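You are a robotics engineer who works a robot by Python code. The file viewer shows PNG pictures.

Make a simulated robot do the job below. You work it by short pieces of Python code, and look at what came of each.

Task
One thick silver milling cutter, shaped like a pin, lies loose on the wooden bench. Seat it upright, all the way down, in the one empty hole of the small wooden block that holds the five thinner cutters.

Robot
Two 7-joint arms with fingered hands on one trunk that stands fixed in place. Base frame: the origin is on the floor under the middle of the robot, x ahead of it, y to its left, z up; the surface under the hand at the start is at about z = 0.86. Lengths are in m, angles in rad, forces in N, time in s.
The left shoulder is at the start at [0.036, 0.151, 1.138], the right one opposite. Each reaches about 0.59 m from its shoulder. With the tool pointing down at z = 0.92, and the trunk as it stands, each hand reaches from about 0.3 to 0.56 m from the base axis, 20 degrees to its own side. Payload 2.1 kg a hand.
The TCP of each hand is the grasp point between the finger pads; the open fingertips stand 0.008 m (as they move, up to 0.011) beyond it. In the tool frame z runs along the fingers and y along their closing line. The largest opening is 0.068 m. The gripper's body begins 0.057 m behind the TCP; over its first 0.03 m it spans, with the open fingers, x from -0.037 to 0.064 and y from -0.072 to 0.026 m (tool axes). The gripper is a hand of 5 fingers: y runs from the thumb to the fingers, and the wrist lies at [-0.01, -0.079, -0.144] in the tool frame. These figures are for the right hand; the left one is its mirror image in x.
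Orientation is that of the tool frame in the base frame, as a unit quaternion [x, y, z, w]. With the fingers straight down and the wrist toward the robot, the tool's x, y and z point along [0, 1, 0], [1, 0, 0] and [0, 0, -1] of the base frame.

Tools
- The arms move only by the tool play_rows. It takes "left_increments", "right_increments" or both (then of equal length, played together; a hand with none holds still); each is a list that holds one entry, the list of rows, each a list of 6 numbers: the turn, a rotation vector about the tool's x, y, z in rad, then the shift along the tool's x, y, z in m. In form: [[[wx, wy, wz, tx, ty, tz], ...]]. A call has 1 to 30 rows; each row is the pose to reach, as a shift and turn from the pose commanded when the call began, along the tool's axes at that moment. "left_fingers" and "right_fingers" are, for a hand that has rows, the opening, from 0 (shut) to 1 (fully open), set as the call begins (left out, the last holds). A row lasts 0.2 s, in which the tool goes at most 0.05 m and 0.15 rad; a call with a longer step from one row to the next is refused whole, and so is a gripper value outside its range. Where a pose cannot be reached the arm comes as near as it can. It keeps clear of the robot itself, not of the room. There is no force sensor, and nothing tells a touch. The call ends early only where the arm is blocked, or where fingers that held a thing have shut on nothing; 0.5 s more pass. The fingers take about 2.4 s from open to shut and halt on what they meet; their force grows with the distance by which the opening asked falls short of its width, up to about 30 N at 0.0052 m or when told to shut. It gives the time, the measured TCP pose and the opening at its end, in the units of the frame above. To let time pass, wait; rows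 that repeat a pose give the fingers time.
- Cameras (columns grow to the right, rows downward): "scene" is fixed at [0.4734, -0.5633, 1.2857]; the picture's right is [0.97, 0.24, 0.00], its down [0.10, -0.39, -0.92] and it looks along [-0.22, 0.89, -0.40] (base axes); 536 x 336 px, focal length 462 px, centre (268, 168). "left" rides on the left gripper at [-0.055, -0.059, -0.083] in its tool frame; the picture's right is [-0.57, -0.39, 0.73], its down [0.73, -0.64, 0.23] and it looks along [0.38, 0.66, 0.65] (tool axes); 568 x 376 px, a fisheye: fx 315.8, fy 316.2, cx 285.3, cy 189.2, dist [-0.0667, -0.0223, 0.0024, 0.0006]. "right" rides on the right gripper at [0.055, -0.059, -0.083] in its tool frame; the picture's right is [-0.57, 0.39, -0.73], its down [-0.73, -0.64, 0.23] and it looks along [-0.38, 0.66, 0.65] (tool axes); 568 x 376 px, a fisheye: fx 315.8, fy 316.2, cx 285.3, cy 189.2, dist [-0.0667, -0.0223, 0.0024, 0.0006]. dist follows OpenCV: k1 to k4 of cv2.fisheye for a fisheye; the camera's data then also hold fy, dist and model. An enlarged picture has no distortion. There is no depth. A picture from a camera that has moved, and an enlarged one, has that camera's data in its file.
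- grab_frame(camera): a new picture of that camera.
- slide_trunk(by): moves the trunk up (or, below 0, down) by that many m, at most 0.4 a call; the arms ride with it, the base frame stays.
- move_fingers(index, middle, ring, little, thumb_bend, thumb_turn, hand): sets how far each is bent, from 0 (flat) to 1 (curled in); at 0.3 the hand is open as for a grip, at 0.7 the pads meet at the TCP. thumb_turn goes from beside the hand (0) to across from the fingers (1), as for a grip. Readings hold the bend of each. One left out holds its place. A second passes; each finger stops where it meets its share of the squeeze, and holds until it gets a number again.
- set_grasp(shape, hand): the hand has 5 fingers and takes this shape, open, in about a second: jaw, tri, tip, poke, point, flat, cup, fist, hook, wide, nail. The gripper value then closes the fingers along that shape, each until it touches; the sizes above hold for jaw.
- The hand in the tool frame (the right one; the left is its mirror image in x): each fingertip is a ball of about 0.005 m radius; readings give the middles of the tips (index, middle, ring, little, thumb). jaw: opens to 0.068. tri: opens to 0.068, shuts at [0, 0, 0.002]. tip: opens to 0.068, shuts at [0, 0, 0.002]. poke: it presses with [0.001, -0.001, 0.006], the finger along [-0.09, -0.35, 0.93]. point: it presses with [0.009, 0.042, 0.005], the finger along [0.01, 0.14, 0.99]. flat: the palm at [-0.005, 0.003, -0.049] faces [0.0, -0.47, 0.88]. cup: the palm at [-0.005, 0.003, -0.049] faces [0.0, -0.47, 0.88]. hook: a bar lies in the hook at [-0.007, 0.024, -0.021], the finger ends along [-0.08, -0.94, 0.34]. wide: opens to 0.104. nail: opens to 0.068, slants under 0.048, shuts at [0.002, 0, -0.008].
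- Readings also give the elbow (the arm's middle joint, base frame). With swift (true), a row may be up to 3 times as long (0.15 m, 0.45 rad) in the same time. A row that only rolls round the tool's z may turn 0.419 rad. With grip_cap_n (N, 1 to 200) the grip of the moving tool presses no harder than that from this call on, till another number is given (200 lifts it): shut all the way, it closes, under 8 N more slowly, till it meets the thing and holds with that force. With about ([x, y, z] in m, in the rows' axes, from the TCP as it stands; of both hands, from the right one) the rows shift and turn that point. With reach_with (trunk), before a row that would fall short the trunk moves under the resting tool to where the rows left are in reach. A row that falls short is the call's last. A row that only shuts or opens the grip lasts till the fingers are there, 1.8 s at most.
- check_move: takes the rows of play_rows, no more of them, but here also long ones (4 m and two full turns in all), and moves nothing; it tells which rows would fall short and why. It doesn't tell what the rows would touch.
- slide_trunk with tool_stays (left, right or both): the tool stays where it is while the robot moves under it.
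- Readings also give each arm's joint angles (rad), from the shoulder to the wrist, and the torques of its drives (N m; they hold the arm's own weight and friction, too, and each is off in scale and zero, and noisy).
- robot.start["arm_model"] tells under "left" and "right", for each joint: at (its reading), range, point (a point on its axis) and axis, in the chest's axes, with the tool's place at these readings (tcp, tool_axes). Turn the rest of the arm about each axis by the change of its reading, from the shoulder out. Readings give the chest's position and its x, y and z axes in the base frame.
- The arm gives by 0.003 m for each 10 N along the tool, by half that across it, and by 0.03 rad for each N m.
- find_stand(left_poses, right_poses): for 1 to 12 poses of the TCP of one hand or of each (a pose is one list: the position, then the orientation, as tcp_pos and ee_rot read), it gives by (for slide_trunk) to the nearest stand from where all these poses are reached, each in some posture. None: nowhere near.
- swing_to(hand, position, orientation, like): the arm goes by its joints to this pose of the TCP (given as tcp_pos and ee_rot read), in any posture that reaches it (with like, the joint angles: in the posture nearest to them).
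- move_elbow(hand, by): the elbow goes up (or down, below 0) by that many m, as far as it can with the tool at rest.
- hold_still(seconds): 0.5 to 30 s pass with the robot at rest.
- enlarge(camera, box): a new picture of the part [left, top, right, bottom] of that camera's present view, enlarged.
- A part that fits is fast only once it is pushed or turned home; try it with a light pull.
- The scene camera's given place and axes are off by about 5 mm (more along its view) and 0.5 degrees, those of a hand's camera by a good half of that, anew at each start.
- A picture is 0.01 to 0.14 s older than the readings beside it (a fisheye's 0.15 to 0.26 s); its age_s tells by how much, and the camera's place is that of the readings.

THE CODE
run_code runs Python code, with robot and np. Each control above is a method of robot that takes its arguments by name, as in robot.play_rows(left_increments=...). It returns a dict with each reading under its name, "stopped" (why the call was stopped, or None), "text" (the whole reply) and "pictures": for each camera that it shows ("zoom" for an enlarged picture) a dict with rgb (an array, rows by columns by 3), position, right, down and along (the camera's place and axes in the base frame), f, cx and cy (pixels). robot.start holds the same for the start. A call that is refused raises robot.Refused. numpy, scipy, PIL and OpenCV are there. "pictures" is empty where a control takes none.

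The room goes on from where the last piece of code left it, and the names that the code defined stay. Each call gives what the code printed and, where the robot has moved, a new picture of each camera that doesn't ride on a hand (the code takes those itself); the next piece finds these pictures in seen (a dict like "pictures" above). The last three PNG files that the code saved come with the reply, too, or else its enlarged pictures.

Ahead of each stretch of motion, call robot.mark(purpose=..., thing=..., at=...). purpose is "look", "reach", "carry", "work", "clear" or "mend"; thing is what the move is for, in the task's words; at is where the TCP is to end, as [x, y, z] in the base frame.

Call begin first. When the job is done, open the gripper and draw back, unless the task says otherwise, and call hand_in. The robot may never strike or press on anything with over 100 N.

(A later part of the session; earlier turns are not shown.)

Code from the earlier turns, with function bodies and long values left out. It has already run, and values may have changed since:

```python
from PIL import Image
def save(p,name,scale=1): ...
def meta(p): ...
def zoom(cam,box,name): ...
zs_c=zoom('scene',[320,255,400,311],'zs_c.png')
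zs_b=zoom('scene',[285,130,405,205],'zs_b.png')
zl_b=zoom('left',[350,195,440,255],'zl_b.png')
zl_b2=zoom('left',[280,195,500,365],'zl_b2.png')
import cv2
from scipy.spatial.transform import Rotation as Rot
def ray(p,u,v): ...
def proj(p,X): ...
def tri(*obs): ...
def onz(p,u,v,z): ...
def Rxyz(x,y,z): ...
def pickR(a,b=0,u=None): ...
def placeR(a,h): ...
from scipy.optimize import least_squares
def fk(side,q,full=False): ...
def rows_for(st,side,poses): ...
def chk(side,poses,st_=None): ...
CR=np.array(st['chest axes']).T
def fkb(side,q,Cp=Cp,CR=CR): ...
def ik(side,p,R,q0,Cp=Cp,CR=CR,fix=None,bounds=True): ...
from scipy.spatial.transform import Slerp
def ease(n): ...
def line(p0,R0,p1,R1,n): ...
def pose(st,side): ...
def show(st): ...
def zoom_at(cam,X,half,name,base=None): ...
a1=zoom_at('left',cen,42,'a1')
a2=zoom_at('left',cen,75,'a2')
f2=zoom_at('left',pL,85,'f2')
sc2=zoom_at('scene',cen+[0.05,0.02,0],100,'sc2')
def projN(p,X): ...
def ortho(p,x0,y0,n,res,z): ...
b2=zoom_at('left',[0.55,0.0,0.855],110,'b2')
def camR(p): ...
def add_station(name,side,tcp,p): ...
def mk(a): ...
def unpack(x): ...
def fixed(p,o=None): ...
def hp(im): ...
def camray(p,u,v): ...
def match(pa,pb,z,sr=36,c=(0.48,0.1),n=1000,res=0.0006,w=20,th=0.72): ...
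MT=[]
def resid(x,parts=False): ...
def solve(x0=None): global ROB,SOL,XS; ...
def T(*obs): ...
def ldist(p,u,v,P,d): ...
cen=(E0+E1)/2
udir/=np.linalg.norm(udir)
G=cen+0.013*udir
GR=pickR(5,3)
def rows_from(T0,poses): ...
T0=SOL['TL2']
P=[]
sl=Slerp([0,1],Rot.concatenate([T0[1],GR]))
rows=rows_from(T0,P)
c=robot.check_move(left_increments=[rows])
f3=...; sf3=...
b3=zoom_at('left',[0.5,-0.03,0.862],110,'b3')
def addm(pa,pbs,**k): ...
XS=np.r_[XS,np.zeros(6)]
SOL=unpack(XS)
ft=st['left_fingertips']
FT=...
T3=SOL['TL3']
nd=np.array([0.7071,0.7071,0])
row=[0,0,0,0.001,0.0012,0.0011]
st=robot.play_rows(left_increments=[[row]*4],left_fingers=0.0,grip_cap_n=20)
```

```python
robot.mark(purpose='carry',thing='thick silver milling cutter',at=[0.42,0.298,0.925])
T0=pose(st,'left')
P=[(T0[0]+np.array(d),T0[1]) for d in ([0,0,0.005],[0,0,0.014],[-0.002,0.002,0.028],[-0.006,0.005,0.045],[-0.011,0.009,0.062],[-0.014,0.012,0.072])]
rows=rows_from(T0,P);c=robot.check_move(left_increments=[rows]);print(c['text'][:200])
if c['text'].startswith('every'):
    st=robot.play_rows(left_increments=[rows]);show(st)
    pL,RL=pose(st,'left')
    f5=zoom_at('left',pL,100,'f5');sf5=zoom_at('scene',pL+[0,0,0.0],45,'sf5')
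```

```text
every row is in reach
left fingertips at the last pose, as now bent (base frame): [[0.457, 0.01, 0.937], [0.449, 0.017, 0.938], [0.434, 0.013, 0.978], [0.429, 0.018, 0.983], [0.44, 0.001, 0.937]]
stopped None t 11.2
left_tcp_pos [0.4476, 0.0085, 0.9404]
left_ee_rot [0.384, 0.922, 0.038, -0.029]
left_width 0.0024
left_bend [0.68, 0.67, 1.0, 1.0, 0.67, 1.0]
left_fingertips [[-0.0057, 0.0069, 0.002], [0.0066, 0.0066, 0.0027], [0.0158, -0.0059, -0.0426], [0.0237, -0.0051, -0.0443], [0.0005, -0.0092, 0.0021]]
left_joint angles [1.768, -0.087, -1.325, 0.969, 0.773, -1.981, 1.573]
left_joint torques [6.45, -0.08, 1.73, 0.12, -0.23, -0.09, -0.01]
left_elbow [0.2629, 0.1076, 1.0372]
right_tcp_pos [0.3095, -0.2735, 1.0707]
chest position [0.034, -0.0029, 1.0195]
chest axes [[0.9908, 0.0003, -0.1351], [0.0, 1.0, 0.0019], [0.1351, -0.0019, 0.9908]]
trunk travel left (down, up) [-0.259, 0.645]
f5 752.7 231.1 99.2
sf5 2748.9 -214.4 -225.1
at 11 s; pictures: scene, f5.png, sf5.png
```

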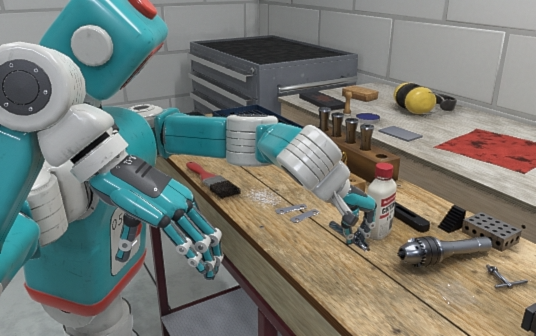

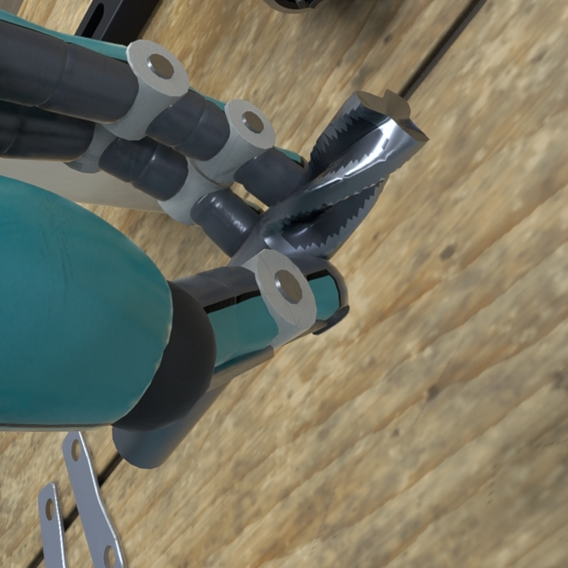

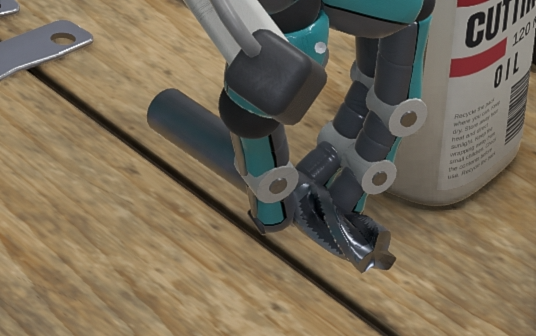

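```python
def toolcam(p):
    P,R=SOL['Mleft'];M=R.as_matrix();q=dict(p);q.update(position=P,right=M[:,0],down=M[:,1],along=M[:,2]);return q
def newstation(name,hv,sv=()):
    global XS,SOL
    add_station(name,'left',hv[0]['tcp'],hv[0])
    for p in hv:p['st']=name
    for p in sv:p['st']='S'
    XS=np.r_[XS,np.zeros(6)];SOL=unpack(XS)
newstation('L5',[f5],[sf5])
addm(f5,[a1,a2,f2,sc2,zs_c],sr=20,c=(0.46,0.04),n=700,res=0.0004,w=24)
solve(XS)
T5=SOL['TL5']
A=T((f5,391,115),(sf5,380,248));B=T((f5,143,436),(sf5,165,110));print(A,B,np.linalg.norm(A[0]-B[0]))
At=T5[1].inv().apply(A[0]-T5[0]);Bt=T5[1].inv().apply(B[0]-T5[0]);print(At,Bt,At+(Bt-At)*(-At[0]/(Bt[0]-At[0])))
def draw_cyl(p,A,B,rad,name,sc=2,extra=()):
    im=cv2.resize(np.asarray(p['rgb']).astype(np.uint8),None,fx=sc,fy=sc,interpolation=cv2.INTER_CUBIC)
    for A_,B_,r_,col in [(A,B,rad,(255,0,0))]+list(extra):
        A_=np.array(A_);B_=np.array(B_);d=(B_-A_)/np.linalg.norm(B_-A_);e1=np.cross(d,A_-p['position']);e1/=np.linalg.norm(e1);e2=np.cross(d,e1);t=np.linspace(0,2*np.pi,40)[:,None]
        px=lambda X:np.round((projN(p,X)+0.5)*sc-0.5).astype(np.int32)
        for C in (A_,B_): cv2.polylines(im,[px(C+r_*(np.cos(t)*e1+np.sin(t)*e2))],False,col,1)
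        for sg in (1,-1): cv2.polylines(im,[px(np.array([A_+sg*r_*e1,B_+sg*r_*e1]))],False,col,1)
    Image.fromarray(im).save(name)
draw_cyl(fixed(f5),A[0],B[0],0.006,'d1.png');draw_cyl(fixed(sf5),A[0],B[0],0.006,'d2.png')
```

```text
5 8 9 33 12 z 0.8609462918288483 0.0006101258846842949 
scene [-0.0029  0.0044  0.0024  0.0004  0.0026  0.0096] 
left [ 0.0009  0.0014  0.0021  0.0079  0.0055 -0.0027] [0.0005 0.0005 0.0006 0.001  0.001  0.0022] 
right [-0.0006  0.0062  0.0018 -0.0053 -0.0016 -0.0005]
[[ 0.0009 -0.     -0.0006 -0.0026 -0.0016 -0.001 ]
 [-0.0009 -0.0015 -0.0004 -0.0047  0.0025 -0.0018]
 [ 0.0004  0.0009 -0.0008  0.0013  0.0008  0.0022]
 [-0.0001 -0.     -0.0002 -0.0008  0.      0.0001]
 [-0.0008  0.0001  0.0008  0.002  -0.0011  0.0029]
 [ 0.001  -0.002   0.0013  0.0017  0.0023 -0.001 ]]
[0.38, 0.64, 0.5, 0.34, 0.3, 0.6, 0.59, 0.3, 0.39, 0.68, 0.38, 0.37, 0.63, 0.48, 0.64, 0.5, 1.49, 0.37, 0.88, 0.7, 0.42, 0.42, 0.73, 0.27, 0.52, 0.68, 0.6, 0.35, 0.36, 0.45, 0.27, 0.18, 0.29, 0.22, 0.34, 0.44, 0.31, 0.17, 0.18, 0.33, 0.29, 0.2, 0.2, 0.26, 0.31]
[[ 1.2288  1.6311 -0.5013 -0.4195  0.4941  0.2421 -0.3436 -0.0977 -0.9683 -1.0659 -1.5186 -0.2739 -0.156 ]
 [-0.6677 -1.8334 -0.4985  1.2877  1.1692 -0.3118 -0.0791 -0.4728  1.3485 -0.1161 -1.0821 -1.3785 -0.6194]]
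(array([ 0.4657, -0.0159,  0.9431]), [0.0004, 0.0004]) (array([0.4095, 0.0497, 0.9332]), [0.0005, 0.0005]) 0.0869350427786388
[-0.0277 -0.0035 -0.0039] [0.0573 0.0021 0.0136] [ 0.     -0.0017  0.0018]
at 11 s; pictures: d1.png, d2.png
```

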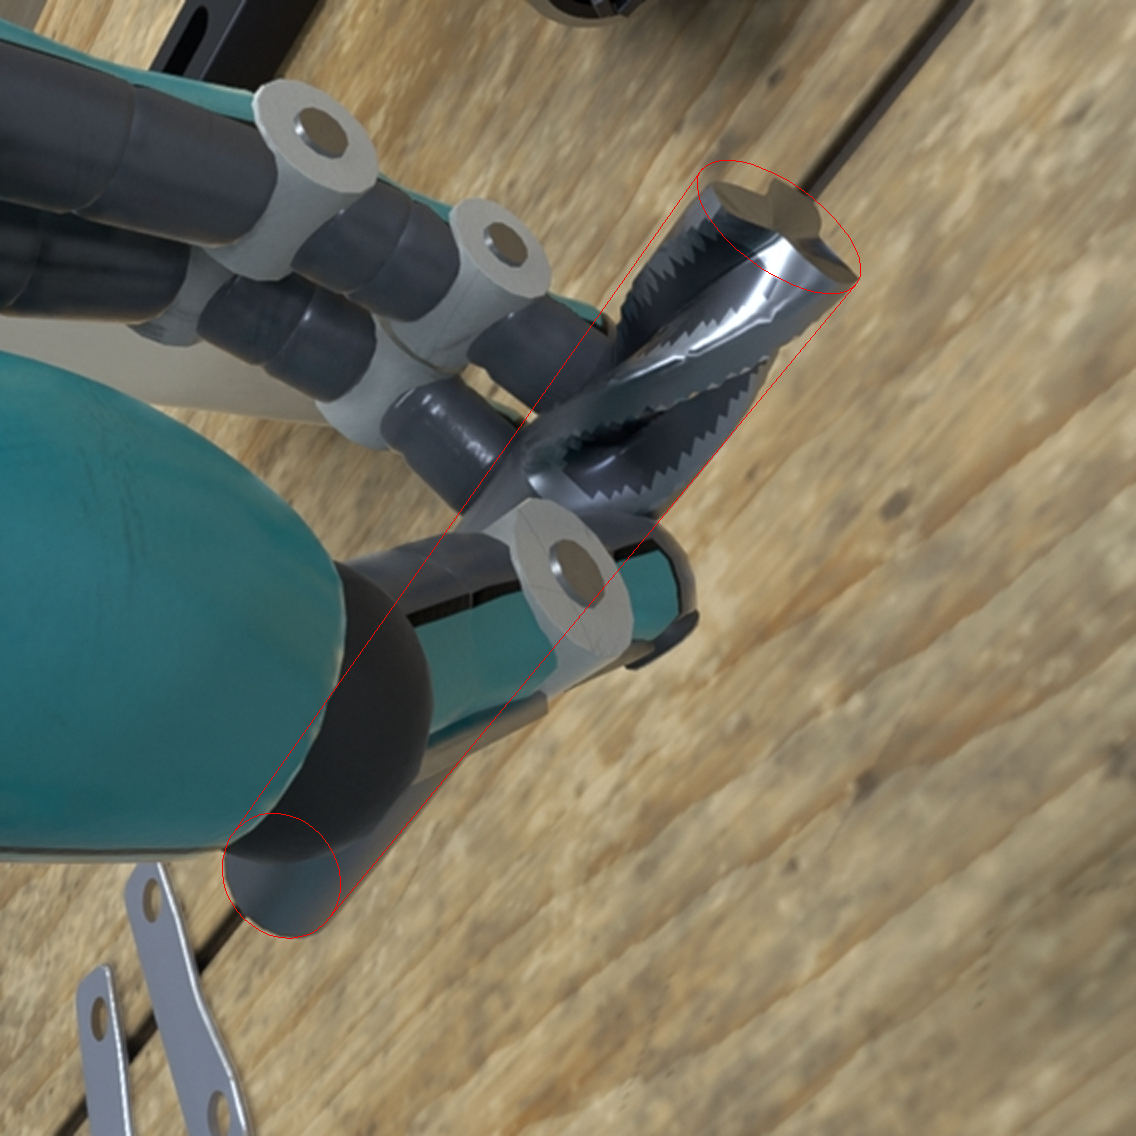

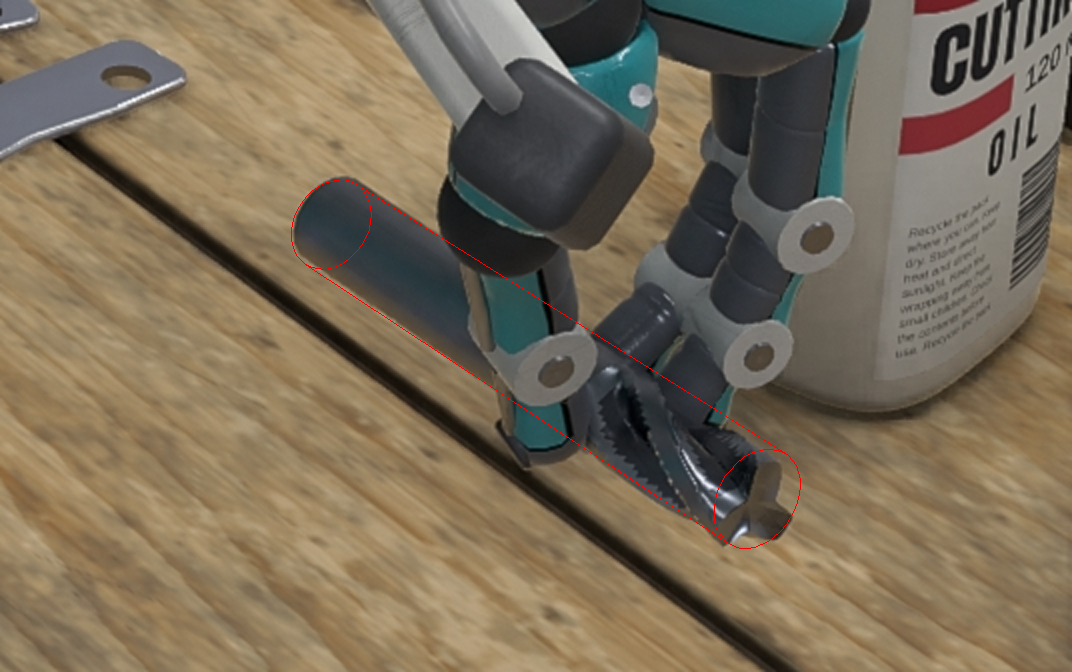

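```python
Lc=0.0795
def on_ray_len(p,u,v,A,L):
    o,d=ray(p,u,v);b=d@(A-o);disc=b*b-((A-o)@(A-o)-L*L);return o+d*(b+np.sqrt(disc))
Bt=on_ray_len(toolcam(f5),143,436,At,Lc);ut=(At-Bt)/Lc;print(At,Bt,ut,np.degrees(np.arcsin(-ut[1:])))
H=T((zs_b,300,227),(zl_b,262.5,254))[0];print(H)
def uprightR(ut,h):
    R=placeR(0,h);v=R.apply(ut);ax=np.cross(v,[0,0,1]);return Rot.from_rotvec(ax/np.linalg.norm(ax)*np.arccos(v[2]))*R
def tcp_for(Bw,R): return np.array(Bw)-R.apply(Bt)
pL,RL=pose(st,'left')
Cp0=np.array([0.0245,0,1.138])
qa,e=ik('left',pL+[0,0,0.12],RL,np.array(st['left_joint angles']),Cp0,CR);print(qa,e)
UR=uprightR(ut,47)
for zz in (0.09,0.01,-0.025):
  for q3 in (-1.2,-0.8,-0.4,0):
    q,e=ik('left',tcp_for(H+[0,0,zz],UR),UR,np.array([0.9,0.3,q3,0.9,2.3,1.7,0.2]),Cp0,CR,fix=(2,q3));print(zz,q,round(e,4),fkb('left',q,Cp0,CR)[2][3],fkb('left',q,Cp0,CR)[2][5])
qb,e=ik('left',tcp_for(H+[-0.01,0,0.09],UR),UR,np.array([0.9,0.3,-0.6,0.9,2.3,1.7,0.2]),Cp0,CR,fix=(2,-0.6))
for t in np.linspace(0,1,11):
    P_,R_,pts=fkb('left',qa+(qb-qa)*t,Cp0,CR);p0_=pL+[0,0,0.12];p1_=tcp_for(H+[-0.01,0,0.09],UR);k=np.clip((P_-p0_)@(p1_-p0_)/((p1_-p0_)@(p1_-p0_)),0,1)
    print(round(t,1),P_,P_+R_@Bt,pts[5],round(np.linalg.norm(P_-p0_-k*(p1_-p0_)),3))
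```

```text
[-0.0277 -0.0035 -0.0039] [ 0.0508 -0.0013  0.0086] [-0.987  -0.0278 -0.1583] [1.5926 9.1058]
[0.4199 0.2994 0.8943]
[ 1.7307 -0.1559 -1.3493  0.7783  0.7685 -1.8875  1.4947] 1.2625958300297464e-06
0.09 [ 0.9768  0.527  -0.8735  1.3408  2.577   2.0071 -0.1635] 0.1045 [0.2056 0.2421 1.0271] [0.387  0.1514 1.0403]
0.09 [ 0.8669  0.4437 -0.6614  1.4202  2.3669  2.0071 -0.3232] 0.0274 [0.199  0.2287 1.0084] [0.3795 0.144  1.0476]
0.09 [ 0.767   0.2861 -0.4     1.4433  2.1067  1.8801 -0.4709] 0.0 [0.1933 0.2012 0.9888] [0.3775 0.1421 1.051 ]
0.09 [ 0.7035 -0.026  -0.      1.4433  1.7187  1.557  -0.5866] 0.0 [0.1888 0.1433 0.9756] [0.3775 0.1421 1.051 ]
0.01 [ 0.9792  0.5021 -1.1728  1.1518  2.8514  2.0071  0.2103] 0.0214 [0.2051 0.2336 1.0198] [0.3801 0.1439 0.9688]
0.01 [ 0.8018  0.4094 -0.8     1.1862  2.4889  1.9424  0.0072] 0.0 [0.191  0.2193 0.994 ] [0.3776 0.1421 0.971 ]
0.01 [ 0.6675  0.2223 -0.4     1.1863  2.096   1.7588 -0.1603] 0.0 [0.1795 0.1875 0.9718] [0.3776 0.1421 0.971 ]
0.01 [ 0.6179 -0.022  -0.      1.1862  1.7084  1.5048 -0.2477] 0.0 [0.1745 0.1442 0.9634] [0.3776 0.1421 0.971 ]
-0.025 [ 0.9384  0.4304 -1.1986  0.9945  2.8623  1.9297  0.3125] 0.0002 [0.2041 0.2187 1.009 ] [0.3776 0.1421 0.936 ]
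-0.025 [ 0.7806  0.3362 -0.8     0.9947  2.4756  1.8442  0.1366] 0.0 [0.1909 0.2039 0.9873] [0.3776 0.1421 0.936 ]
-0.025 [ 0.6696  0.1789 -0.4     0.9947  2.0854  1.6882  0.0003] 0.0 [0.1806 0.1781 0.9709] [0.3776 0.1421 0.936 ]
-0.025 [ 0.6292 -0.02   -0.      0.9947  1.6963  1.4803 -0.0685] 0.0 [0.1764 0.1446 0.965 ] [0.3776 0.1421 0.936 ]
0.0 [0.4476 0.0085 1.0604] [0.4107 0.0442 1.0559] [ 0.3877 -0.0534  1.2006] 0.0
0.1 [ 0.4604 -0.051   1.0326] [ 0.4405 -0.0065  1.0162] [ 0.3929 -0.04    1.1823] 0.067
0.2 [ 0.4627 -0.1062  1.0377] [ 0.4589 -0.0663  1.0052] [ 0.3968 -0.025   1.1647] 0.118
0.3 [ 0.4652 -0.1388  1.0724] [ 0.4744 -0.1136  1.0284] [ 0.3994 -0.0082  1.1477] 0.149
0.4 [ 0.4752 -0.1362  1.1231] [ 0.4947 -0.1279  1.0761] [0.4005 0.0102 1.1313] 0.16
0.5 [ 0.4926 -0.0942  1.1706] [ 0.5209 -0.0973  1.1277] [0.4    0.0301 1.1154] 0.157
0.6 [ 0.5105 -0.0186  1.1975] [ 0.5452 -0.024   1.1598] [0.3977 0.0513 1.1001] 0.153
0.7 [0.5181 0.0765 1.193 ] [0.5546 0.0759 1.1566] [0.3935 0.0735 1.0857] 0.158
0.8 [0.5057 0.1726 1.1571] [0.5367 0.178  1.1163] [0.3871 0.0964 1.0723] 0.135
0.9 [0.4684 0.2517 1.0993] [0.487  0.258  1.0517] [0.3785 0.1195 1.0603] 0.079
1.0 [0.4084 0.3013 1.0354] [0.4108 0.2999 0.984 ] [0.3679 0.1425 1.0501] 0.001
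at 11 s; pictures: none, as the robot has not moved
```

```python
def tool_onx(p,u,v,x):
    o,d=ray(toolcam(p),u,v);return o+d*(x-o[0])/d[0]
for nm,o in (('dip',T((f5,251,121),(sf5,378,177))),('pip',T((f5,160,66),(sf5,408,118)))):
    print(nm,T5[1].inv().apply(o[0]-T5[0]),o[1])
dip=tool_onx(f5,251,121,-0.0135);pip=tool_onx(f5,160,66,-0.0155);print(dip,pip)
Gd=T((zs_b,259,204),(zl_b,254,393))[0];print(Gd-H)
for h in (42,47,52,57):
    R=uprightR(ut,h);p=tcp_for(H+[0,0,-0.025],R)
    print(h,[round(np.linalg.norm((p+R.apply([x,j[1],j[2]])-Gd)[:2])-0.005-0.0065,4) for j in (dip,pip) for x in (-0.007,0.006)],p+R.apply([0.01,-0.079,-0.144]),p+R.apply([0.038,0,-0.045]),p+R.apply([0.034,0.015,-0.025]))
```

```text
dip [-0.0138  0.0076 -0.0108] [0.0002, 0.0002]
pip [-0.0141  0.0141 -0.0248] [0.0003, 0.0003]
[-0.0135  0.0082 -0.0105] [-0.0155  0.0117 -0.0263]
[-0.0207  0.0213 -0.0003]
42 [np.float64(0.009), np.float64(0.0102), np.float64(0.0171), np.float64(0.019)] [0.3638 0.1464 0.9359] [0.3808 0.2667 0.8904] [0.3858 0.2915 0.8908]
47 [np.float64(0.0102), np.float64(0.0116), np.float64(0.0193), np.float64(0.0213)] [0.3773 0.1421 0.9359] [0.3838 0.2634 0.8904] [0.3867 0.2886 0.8908]
52 [np.float64(0.0114), np.float64(0.013), np.float64(0.0215), np.float64(0.0235)] [0.3912 0.139  0.9359] [0.3871 0.2604 0.8904] [0.3877 0.2857 0.8908]
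57 [np.float64(0.0127), np.float64(0.0144), np.float64(0.0236), np.float64(0.0256)] [0.4053 0.1371 0.9359] [0.3906 0.2577 0.8904] [0.3891 0.283  0.8908]
at 11 s; pictures: none, as the robot has not moved
```

```python
st=robot.slide_trunk(by=0.12);show(st)
UR=uprightR(ut,45);p1=tcp_for(H+[-0.006,-0.004,0.085],UR)
Cp0=np.array(st['chest position'])+[0.003,0,0];CR0=np.array(st['chest axes']).T
qb,e=ik('left',p1,UR,np.array([0.9,0.3,-0.45,0.9,2.3,1.7,0.2]),Cp0,CR0,fix=(2,-0.45));print(p1,qb,e)
f6=zoom_at('left',pose(st,'left')[0],100,'f6');draw_cyl(toolcam(f6),At,Bt,0.006,'f6.png',1)
if st['stopped'] is None and st['left_width']>0.001:
    st=robot.swing_to(hand='left',position=[float(v) for v in p1],orientation=[float(v) for v in UR.as_quat()],like=[float(v) for v in qb]);show(st)
    pL,RL=pose(st,'left')
    l7=robot.grab_frame(camera='left')['pictures']['left'];save(l7,'l7.png',2)
    f7=zoom_at('left',pL,100,'f7');draw_cyl(toolcam(f7),At,Bt,0.006,'f7.png',1)
```

```text
stopped None t 13.3
left_tcp_pos [0.4492, 0.008, 1.0599]
left_ee_rot [0.385, 0.922, 0.04, -0.027]
left_width 0.0024
left_bend [0.68, 0.67, 1.0, 1.0, 0.67, 1.0]
left_fingertips [[-0.0057, 0.0069, 0.002], [0.0066, 0.0066, 0.0027], [0.0158, -0.0059, -0.0426], [0.0237, -0.0051, -0.0443], [0.0005, -0.0092, 0.0021]]
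left_joint angles [1.529, -0.248, -0.845, 0.798, 0.145, -1.99, 1.281]
left_joint torques [7.28, -0.08, 0.88, 1.33, -0.18, -0.04, -0.02]
left_elbow [0.2463, 0.0791, 1.1309]
right_tcp_pos [0.31, -0.2731, 1.1885]
chest position [0.0219, -0.0022, 1.1394]
chest axes [[0.9971, 0.0002, -0.0758], [0.0, 1.0, 0.0022], [0.0758, -0.0022, 0.9971]]
trunk travel left (down, up) [-0.379, 0.525]
[0.4116 0.297  1.0308] [ 0.7232  0.3417 -0.45    1.5223  2.1689  1.9104 -0.4517] 2.0600159331849677e-06
f6 755.9 244.0 102.8
Traceback (most recent call last):
  File "code24", line 8, in <module>
    st=robot.swing_to(hand='left',position=[float(v) for v in p1],orientation=[float(v) for v in UR.as_quat()],like=[float(v) for v in qb]);show(st)
Refused: it found no way there; nothing moved
at 13 s; pictures: scene, f6.png
```

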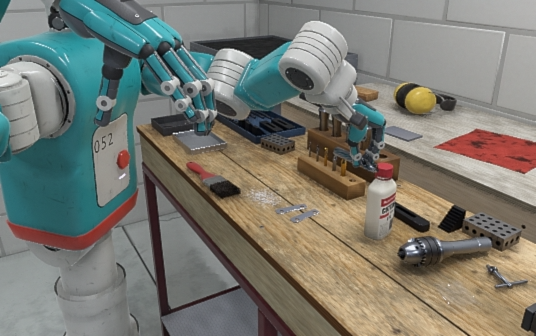

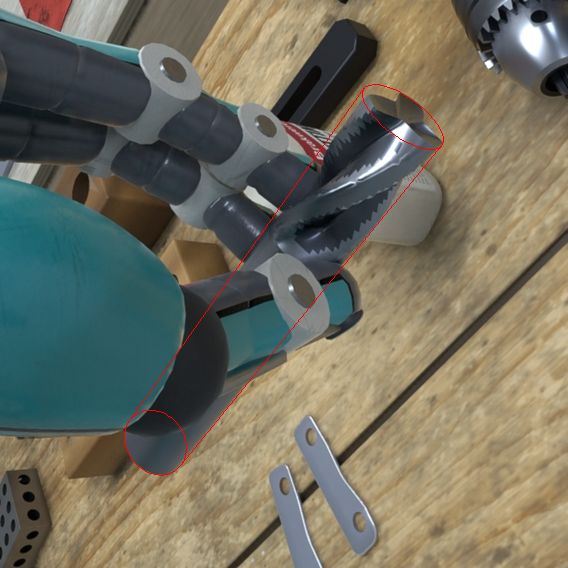

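```python
T0=pose(st,'left')
for h in (20,25,30,35,40,45):
    R=uprightR(ut,h)
    P=line(*T0,tcp_for(H+[-0.006,-0.004,0.085],R),R,18)+[(tcp_for(H+[0,0,z],R),R) for z in (0.05,0.02,0.005,-0.01,-0.02,-0.03)]
    print(h,robot.check_move(left_increments=[rows_from(T0,P)])['text'].split('\n')[0][:200])
    for q3 in (-0.4,0,0.3):
        q,e=ik('left',P[-1][0]+[0,0,0.005],R,np.array([0.7,0,q3,1.0,-1.4,-1.5,2.9]),Cp0,CR0,fix=(2,q3),bounds=False);print('   ',q,fkb('left',q,Cp0,CR0)[2][3])
qa=np.array(st['left_joint angles'])
for t in np.linspace(0,1,11):
    P_,R_,pts=fkb('left',qa+(qb-qa)*t,Cp0,CR0);p0_=T0[0];p1_=p1;k=np.clip((P_-p0_)@(p1_-p0_)/((p1_-p0_)@(p1_-p0_)),0,1)
    print(round(t,1),P_,round(np.linalg.norm(P_-p0_-k*(p1_-p0_)),3))
```

```text
20 every row is in reach
    [ 0.3392  0.4471 -0.4     1.5171 -0.9026 -1.3416  2.9993] [0.1156 0.233  0.9513]
    [ 0.2709  0.1219 -0.      1.5172 -1.1867 -1.0322  2.8068] [0.1076 0.1741 0.9314]
    [ 0.31   -0.1379  0.3     1.5172 -1.4062 -0.76    2.709 ] [0.1147 0.1249 0.9332]
25 every row is in reach
    [ 0.387   0.391  -0.4     1.4513 -0.9432 -1.4125  3.0059] [0.1259 0.2216 0.9508]
    [ 0.3229  0.0819 -0.      1.4514 -1.2574 -1.1095  2.8449] [0.1185 0.1654 0.9343]
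    [ 0.3595 -0.1614  0.3     1.4514 -1.5059 -0.8495  2.7852] [0.1246 0.1198 0.9377]
30 every row is in reach
    [ 0.4397  0.3385 -0.4     1.3731 -0.98   -1.4802  3.0212] [0.1369 0.2107 0.9522]
    [ 0.38    0.0489 -0.      1.3732 -1.3187 -1.1897  2.8879] [0.1302 0.1582 0.9387]
    [ 0.4141 -0.1762  0.3     1.3732 -1.5865 -0.9463  2.855 ] [0.1353 0.1165 0.943 ]
35 every row is in reach
    [ 0.4977  0.2894 -0.4     1.2813 -1.011  -1.5448  3.0459] [0.1488 0.2003 0.9555]
    [ 0.4432  0.0228 -0.      1.2814 -1.3691 -1.2726  2.9358] [0.1427 0.1524 0.9446]
    [ 0.4742 -0.1828  0.3     1.2814 -1.6488 -1.0492  2.9208] [0.1468 0.1151 0.9493]
40 every row is in reach
    [ 0.5623  0.2433 -0.4     1.1736 -1.034  -1.6059  3.0808] [0.1615 0.1905 0.9609]
    [ 0.5133  0.0029 -0.      1.1737 -1.4073 -1.3574  2.9899] [0.1561 0.1481 0.9522]
    [ 0.5412 -0.1812  0.3     1.1737 -1.694  -1.1568  2.9857] [0.1593 0.1154 0.9569]
45 left hand would fall short: row 24 (row 24: joint 7 at its end (1 is at the shoulder); short by 0.008 m and 0.0 rad; another posture of the arm reaches the last pose; with reach_with the robot looks f
    [ 0.6355  0.1992 -0.4     1.0456 -1.0473 -1.662   3.1281] [0.1751 0.1809 0.9688]
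    [ 0.5928 -0.0112 -0.      1.0457 -1.4323 -1.4429  3.0529] [0.1706 0.1449 0.962 ]
    [ 0.617  -0.1716  0.3     1.0457 -1.7231 -1.268   3.0541] [0.1729 0.1174 0.9662]
0.0 [0.4481 0.0058 1.0606] 0.003
0.1 [ 0.4755 -0.0422  1.0407] 0.06
0.2 [ 0.4893 -0.0887  1.0476] 0.105
0.3 [ 0.4961 -0.1161  1.0802] 0.134
0.4 [ 0.5019 -0.1116  1.1279] 0.147
0.5 [ 0.5091 -0.0706  1.1737] 0.151
0.6 [0.5151 0.0017 1.2005] 0.155
0.7 [0.5138 0.0918 1.1968] 0.162
0.8 [0.4986 0.1817 1.1606] 0.137
0.9 [0.4647 0.254  1.1   ] 0.079
1.0 [0.4116 0.297  1.0308] 0.0
at 13 s; pictures: scene
```

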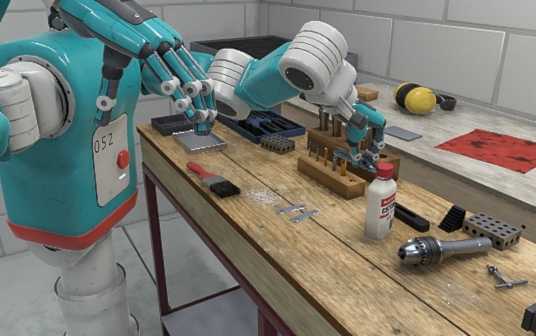

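```python
hd=35
UR=uprightR(ut,hd);p1=tcp_for(H+[0,0,0.035],UR)
c0=T0[0];c1=np.array([0.40,0.14,1.07]);c2=np.array([0.405,0.30,1.07]);c3=p1
sl=Slerp([0,1],Rot.concatenate([T0[1],UR]));P=[]
for t in ease(19):
    P.append(((1-t)**3*c0+3*t*(1-t)**2*c1+3*t*t*(1-t)*c2+t**3*c3,sl(min(1,t/0.88))))
rows=rows_from(T0,P);c=robot.check_move(left_increments=[rows]);print(c['text'][:200])
for p,R in P[::2]: print(p,p+R.apply(Bt),p+R.apply([0.01,-0.079,-0.144]),p+R.apply([-0.055,-0.059,-0.083]))
if c['text'].startswith('every'):
    robot.mark(purpose='carry',thing='thick silver milling cutter',at=[float(v) for v in tcp_for(H+[0,0,-0.022],UR)])
    st=robot.play_rows(left_increments=[rows]);show(st);print(p1,UR.as_quat())
    pL,RL=pose(st,'left')
    f7=zoom_at('left',pL+RL.apply([0.012,0,0]),115,'f7');draw_cyl(toolcam(f7),At,Bt,0.006,'f7.png',2)
    g7=zoom_at('left',H+[0,0,0.02],40,'g7')
    sf7=zoom_at('scene',H+[0,0,0.055],60,'sf7')
```

```text
every row is in reach
left fingertips at the last pose, as now bent (base frame): [[0.415, 0.309, 0.986], [0.414, 0.308, 0.974], [0.383, 0.271, 0.972], [0.38, 0.269, 0.964], [0.423, 0.295, 0.98]]
[0.4449 0.0201 1.0608] [0.4071 0.0544 1.0539] [ 0.3792 -0.0432  1.1978] [ 0.4423 -0.0675  1.1364]
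[0.4346 0.0533 1.0628] [0.395  0.0835 1.0496] [ 0.3561 -0.0147  1.1904] [ 0.4297 -0.0332  1.1396]
[0.4243 0.0961 1.0642] [0.3844 0.1206 1.0428] [0.3325 0.0199 1.1775] [0.4161 0.0107 1.142 ]
[0.4161 0.1442 1.0636] [0.3786 0.162  1.0331] [0.314  0.0563 1.1581] [0.4038 0.0595 1.1416]
[0.411  0.1923 1.0594] [0.3794 0.2034 1.0203] [0.3047 0.0901 1.1325] [0.3943 0.1077 1.1366]
[0.4092 0.235  1.0503] [0.3863 0.2403 1.0044] [0.3062 0.1176 1.102 ] [0.3883 0.1498 1.1257]
[0.41   0.2679 1.0359] [0.3975 0.2689 0.9859] [0.317  0.1363 1.0692] [0.3858 0.1814 1.1089]
[0.4124 0.289  1.0175] [0.4104 0.2875 0.9661] [0.3337 0.1458 1.0369] [0.386  0.2008 1.0877]
[0.4154 0.299  0.9978] [0.4174 0.297  0.9463] [0.343  0.152  1.0129] [0.3883 0.2101 1.0669]
[0.4179 0.3014 0.9808] [0.4199 0.2994 0.9293] [0.3455 0.1544 0.9959] [0.3908 0.2126 1.0499]
stopped None t 18.6
left_tcp_pos [0.4153, 0.3007, 0.9818]
left_ee_rot [-0.237, 0.724, 0.187, 0.62]
left_width 0.0024
left_bend [0.68, 0.68, 1.0, 1.0, 0.67, 1.0]
left_fingertips [[-0.0043, 0.007, 0.0019], [0.0066, 0.0066, 0.0027], [0.0158, -0.0059, -0.0426], [0.024, -0.005, -0.0469], [0.0006, -0.0085, 0.002]]
left_joint angles [0.483, 0.199, -0.201, 1.555, -1.124, -1.527, 2.704]
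left_joint torques [5.06, 0.38, 0.33, 1.84, -0.41, 0.1, -0.04]
left_elbow [0.1464, 0.1892, 0.9514]
right_tcp_pos [0.3095, -0.2722, 1.1896]
chest position [0.0211, -0.0016, 1.1397]
chest axes [[0.9972, 0.0001, -0.0752], [0.0, 1.0, 0.0009], [0.0752, -0.0009, 0.9972]]
trunk travel left (down, up) [-0.379, 0.525]
[0.4179 0.3014 0.9808] [-0.2382  0.7228  0.1857  0.6216]
f7 613.0 281.9 97.8
g7 1554.2 513.7 -550.9
sf7 2061.7 -89.3 237.2
at 19 s; pictures: scene, f7.png, g7.png, sf7.png
```

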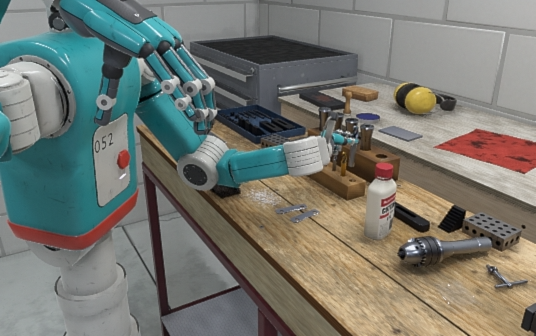

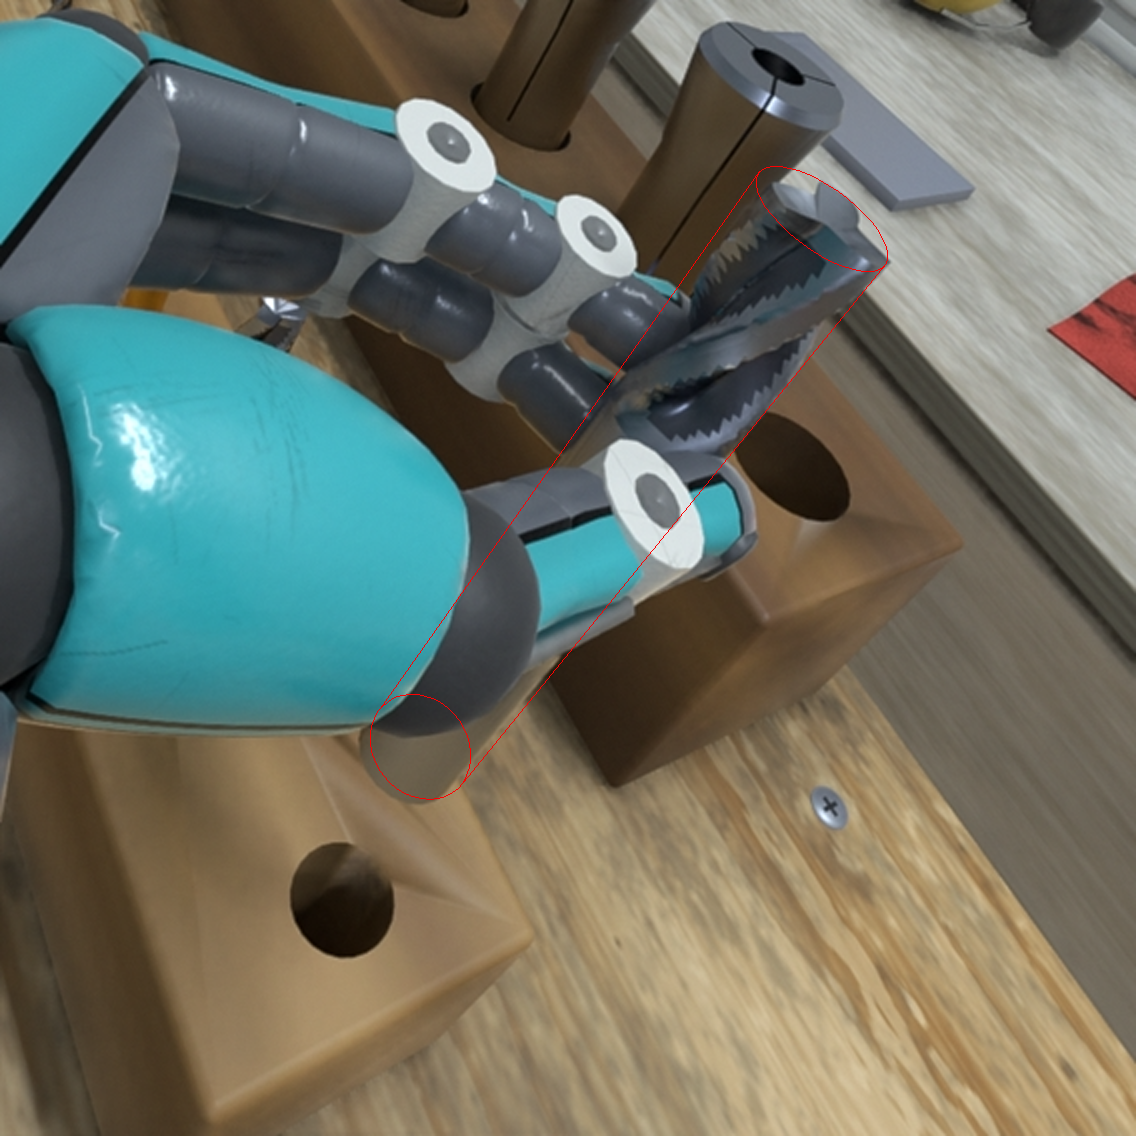

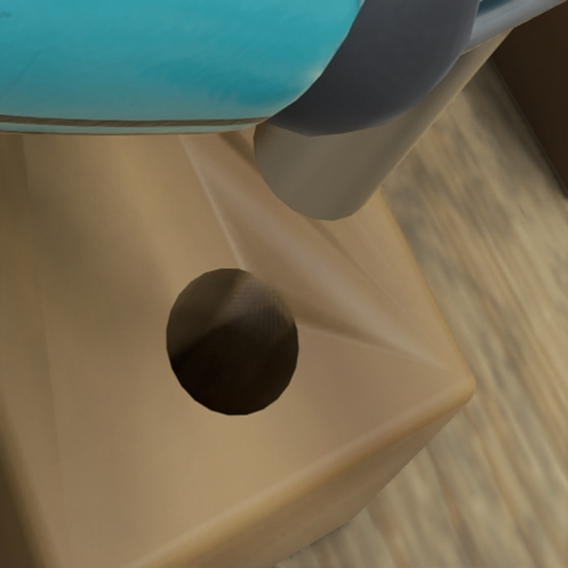

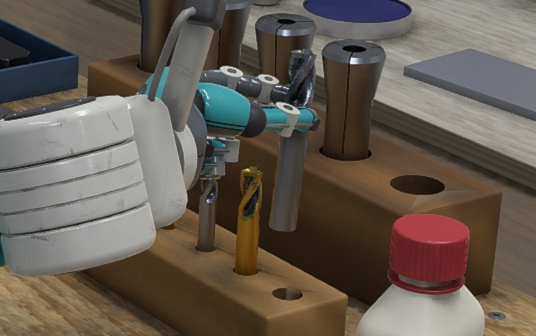

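```python
sg7=zoom_at('scene',H+[0.008,0,0.02],45,'sg7');sh7=zoom_at('scene',H+[0.008,0,0.07],45,'sh7')
t7=zoom_at('left',pL+RL.apply(At),45,'t7')
newstation('L7',[f7,g7,t7],[sf7,sg7,sh7])
def crop(p,box,sc,name,step=10):
    im=Image.fromarray(np.asarray(p['rgb']).astype(np.uint8)).crop(box);im=np.array(im.resize((im.width*sc,im.height*sc),Image.BICUBIC))
    Image.fromarray(im).save(name)
save(sg7,'sg7.png',2);save(sh7,'sh7.png',2)
addm(f7,[zl_b,zl_b2,sg7],sr=20,c=(0.46,0.27),n=700,res=0.0003,w=24)
```

```text
sg7 2720.9 -221.3 159.2
sh7 2748.9 -238.2 299.0
t7 1831.9 -132.0 215.9
24 48 0
at 19 s; pictures: t7.png, sg7.png, sh7.png
```

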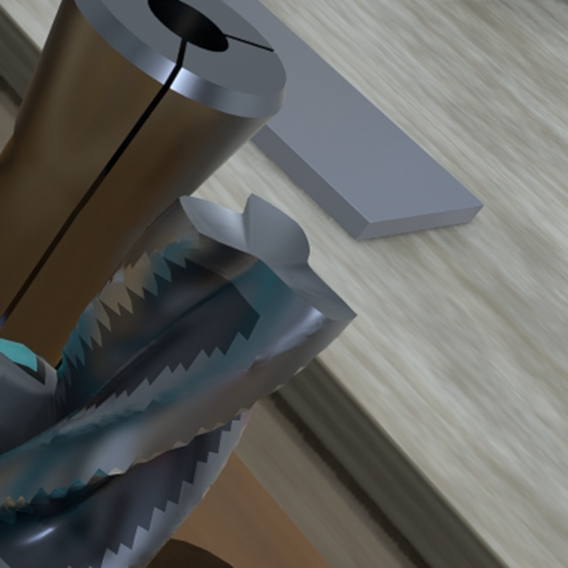

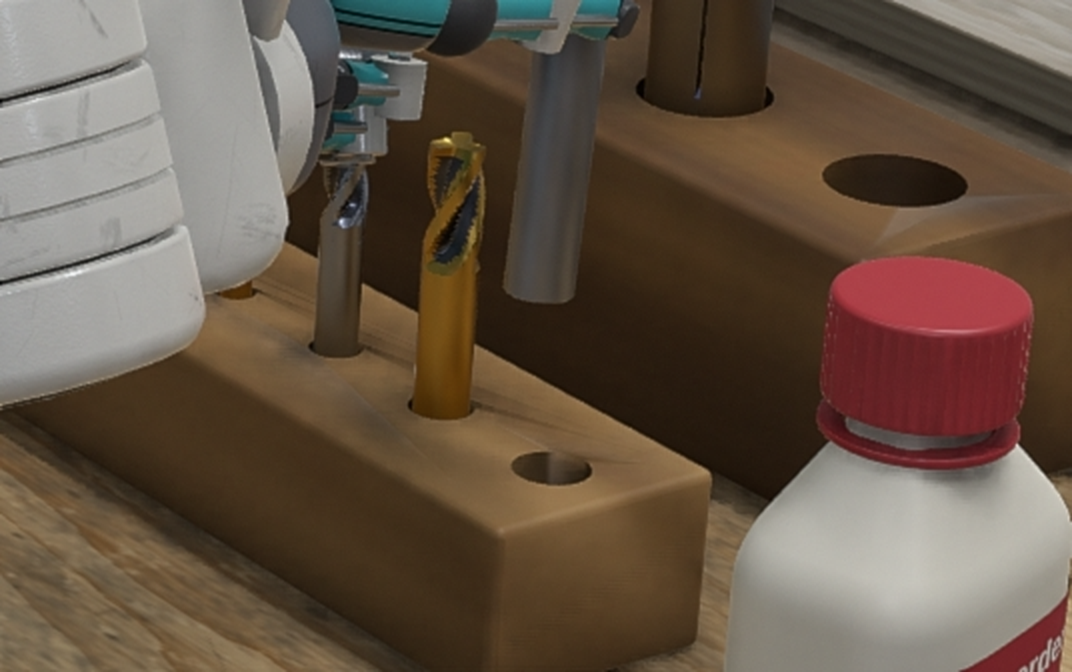

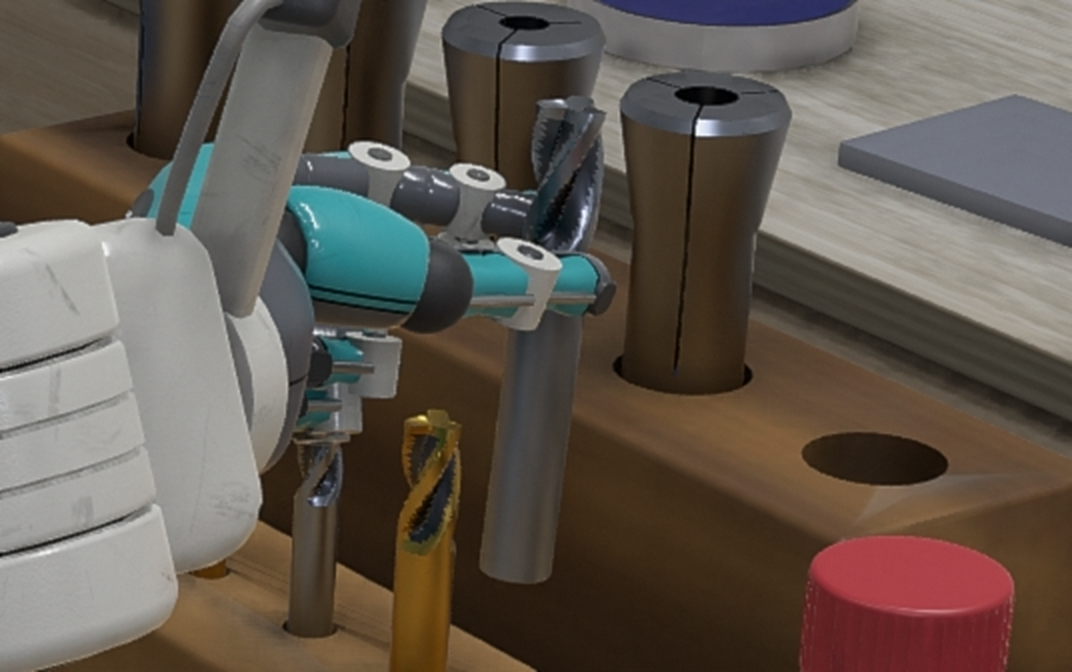

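```python
h2=lambda p,u,v:(p,u/2-0.25,v/2-0.25)
TIE=[[h2(sg7,551.5,468.5),(g7,232.5,341.5),(zl_b,262.5,254)],
 [h2(sg7,895,180),h2(f7,793,466),(zl_b2,61,139)],
 [h2(sh7,707,95),h2(f7,778,66)],[h2(sh7,380,153),h2(f7,448,144)],[h2(sh7,478,174),h2(f7,599,234)],[h2(sh7,530,251),h2(f7,657,500)],
 [(sf7,497,315),h2(f7,829,807),(zl_b2,94,93)]]
resid0=resid
def resid(x,parts=False):
    if parts: return resid0(x,True)
    o=unpack(x);E=[resid0(x)]
    for t in TIE:
        ob=[(fixed(p,o),u,v) for p,u,v in t];X=tri(*ob)[0]
        for p,u,v in ob:
            c_,d=ray(p,u,v);E.append(np.cross(X-c_,d)/0.00015)
    return np.concatenate(E)
solve(XS)
for t in TIE: print(T(*t))
H=T(*TIE[0])[0]
def sil(p,u,v,A,B,r_,ch=0.0003):
    # signed distance from the ray to the (edge-rounded) cylinder
    o,d=ray(p,u,v);ax=(A-B)/np.linalg.norm(A-B);e1=np.cross(d,ax);e1/=np.linalg.norm(e1);e2=np.cross(d,e1)
    t=np.linspace(0,2*np.pi,721)[:-1,None];n=np.cos(t)*e1+np.sin(t)*e2
    sup=np.maximum(n@(A-ch*ax-o),n@(B+ch*ax-o))+(r_-ch)*np.sqrt(1-(n@ax)**2)+ch
    return -sup.min()
def fitcyl(edges,tops,A0,B0,L=0.0797):
    def f(x):
        A,B,r_=x[:3],x[3:6],x[6]
        e=[sil(p,u,v,A,B,r_)/sg for p,u,v,sg in edges]
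        for p,u,v,sg in tops:
            o,d=ray(p,u,v);e+=list(np.cross(A-o,d)/sg)
        return np.r_[e,(np.linalg.norm(A-B)-L)/0.0005,(r_-0.006)/0.00007]
    o=least_squares(f,np.r_[A0,B0,0.006],x_scale=1e-3,diff_step=1e-5);print(np.round(o.fun,1));print('sd',np.sqrt(np.diag(np.linalg.inv(o.jac.T@o.jac))))
    return o.x[:3],o.x[3:6],o.x[6]
G7,SG7,SH7,T7c=fixed(g7),fixed(sg7),fixed(sh7),fixed(t7)
edges=[(G7,u,v,0.00012) for u,v in [(505,37),(440,115),(381,185),(355,212),(325,220),(290,208),(265,182),(254,150),(258,125)]]
edges+=[(*h2(SG7,u,v),0.00018) for u,v in [(504,287),(575,292),(539,303),(520,300),(558,302),(532,60),(604,60),(519,170),(590,170)]]
edges+=[(*h2(fixed(f7),565,447),0.0003)]
tops=[(T7c,268,240,0.0003),(*h2(SH7,572,107),0.0004)]
T7=SOL['TL7'];A,B,rr=fitcyl(edges,tops,T7[0]+T7[1].apply(At),T7[0]+T7[1].apply(Bt))
print(A,B,rr,np.linalg.norm(A-B),'off',B-H,'tilt',np.degrees((A-B)/0.08)[:2])
print('tool',T7[1].inv().apply(A-T7[0]),T7[1].inv().apply(B-T7[0]))
draw_cyl(G7,A,B,rr,'d1.png',2,[(H,H-[0,0,0.0001],0.00675,(0,255,0))]);draw_cyl(fixed(sf7),A,B,rr,'d2.png',3,[(H,H-[0,0,0.0001],0.00675,(0,255,0))]);draw_cyl(T7c,A,B,rr,'d3.png',1)
```

```text
z 0.8610144231402096 0.0005805832164123125 
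scene [-0.002   0.005   0.0017  0.0007  0.0032  0.0106] 
left [ 0.0007  0.0015  0.0022  0.0076  0.0071 -0.0036] [0.0005 0.0005 0.0005 0.0009 0.0009 0.0015] 
right [-0.0012  0.0063  0.0017 -0.005  -0.0002 -0.0005]
[[ 0.0011 -0.0004 -0.     -0.0028 -0.0005 -0.0017]
 [-0.0008 -0.0016 -0.0006 -0.005   0.0015 -0.0026]
 [ 0.0004  0.001  -0.001   0.0006 -0.0002  0.0015]
 [ 0.     -0.0001 -0.0003 -0.0005  0.      0.0001]
 [-0.0007  0.0003  0.0007  0.0011 -0.0015  0.0026]
 [ 0.0012 -0.0019  0.0011  0.0011  0.0021 -0.001 ]
 [-0.0008  0.0003 -0.0003 -0.0053  0.0026  0.0021]]
[0.37, 0.63, 0.58, 0.34, 0.31, 0.63, 0.63, 0.35, 0.36, 0.71, 0.42, 0.37, 0.66, 0.51, 0.61, 0.53, 1.43, 0.29, 0.87, 0.75, 0.45, 0.46, 0.7, 0.56, 0.51, 0.68, 0.59, 0.37, 0.39, 0.45, 0.32, 0.21, 0.31, 0.23, 0.35, 0.41, 0.3, 0.17, 0.2, 0.31, 0.28, 0.22, 0.24, 0.26, 0.27, 0.39, 0.18]
[[ 1.3263  1.7439 -0.4833 -0.5204  0.3992  0.0581 -0.5568 -0.0794 -0.895  -0.9776 -1.541  -0.2938 -0.2369]
 [-0.607  -1.7786 -0.4044  1.3594  1.2471 -0.2657 -0.2855 -0.9561  1.4117 -0.0623 -1.0263 -1.3204 -0.588 ]]
(array([0.42  , 0.2995, 0.8944]), [0.0001, 0.0001, 0.0002])
(array([0.4721, 0.3947, 0.9155]), [0.0001, 0.0004, 0.0004])
(array([0.4356, 0.4315, 0.9698]), [0.0, 0.0])
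(array([0.3884, 0.3056, 0.996 ]), [0.0001, 0.0001])
(array([0.4043, 0.3101, 0.9922]), [0.0, 0.0])
(array([0.4152, 0.2855, 0.9883]), [0.0001, 0.0001])
(array([0.5148, 0.3726, 0.8612]), [0.0003, 0.0003, 0.0002])
[ 0.7  0.3 -0.5 -1.  -0.3  0.3  0.8  0.9 -0.2 -1.3  0.8 -0.   0.6 -1.1 -0.6 -0.7 -1.5 -0.2  0.9  1.2 -0.6 -0.3 -0.9  0.3  0.9  1.  -0.8]
sd [0.0002 0.0007 0.0003 0.0001 0.0001 0.0001 0.    ]
[0.4193 0.3061 1.0066] [0.4157 0.2993 0.9268] 0.0059453104106110795 0.08017733526445808 off [-0.0044 -0.0002  0.0324] tilt [2.6137 4.8517]
tool [-0.0259  0.0007  0.0026] [ 0.054  -0.0006  0.0091]
at 19 s; pictures: d1.png, d2.png, d3.png
```

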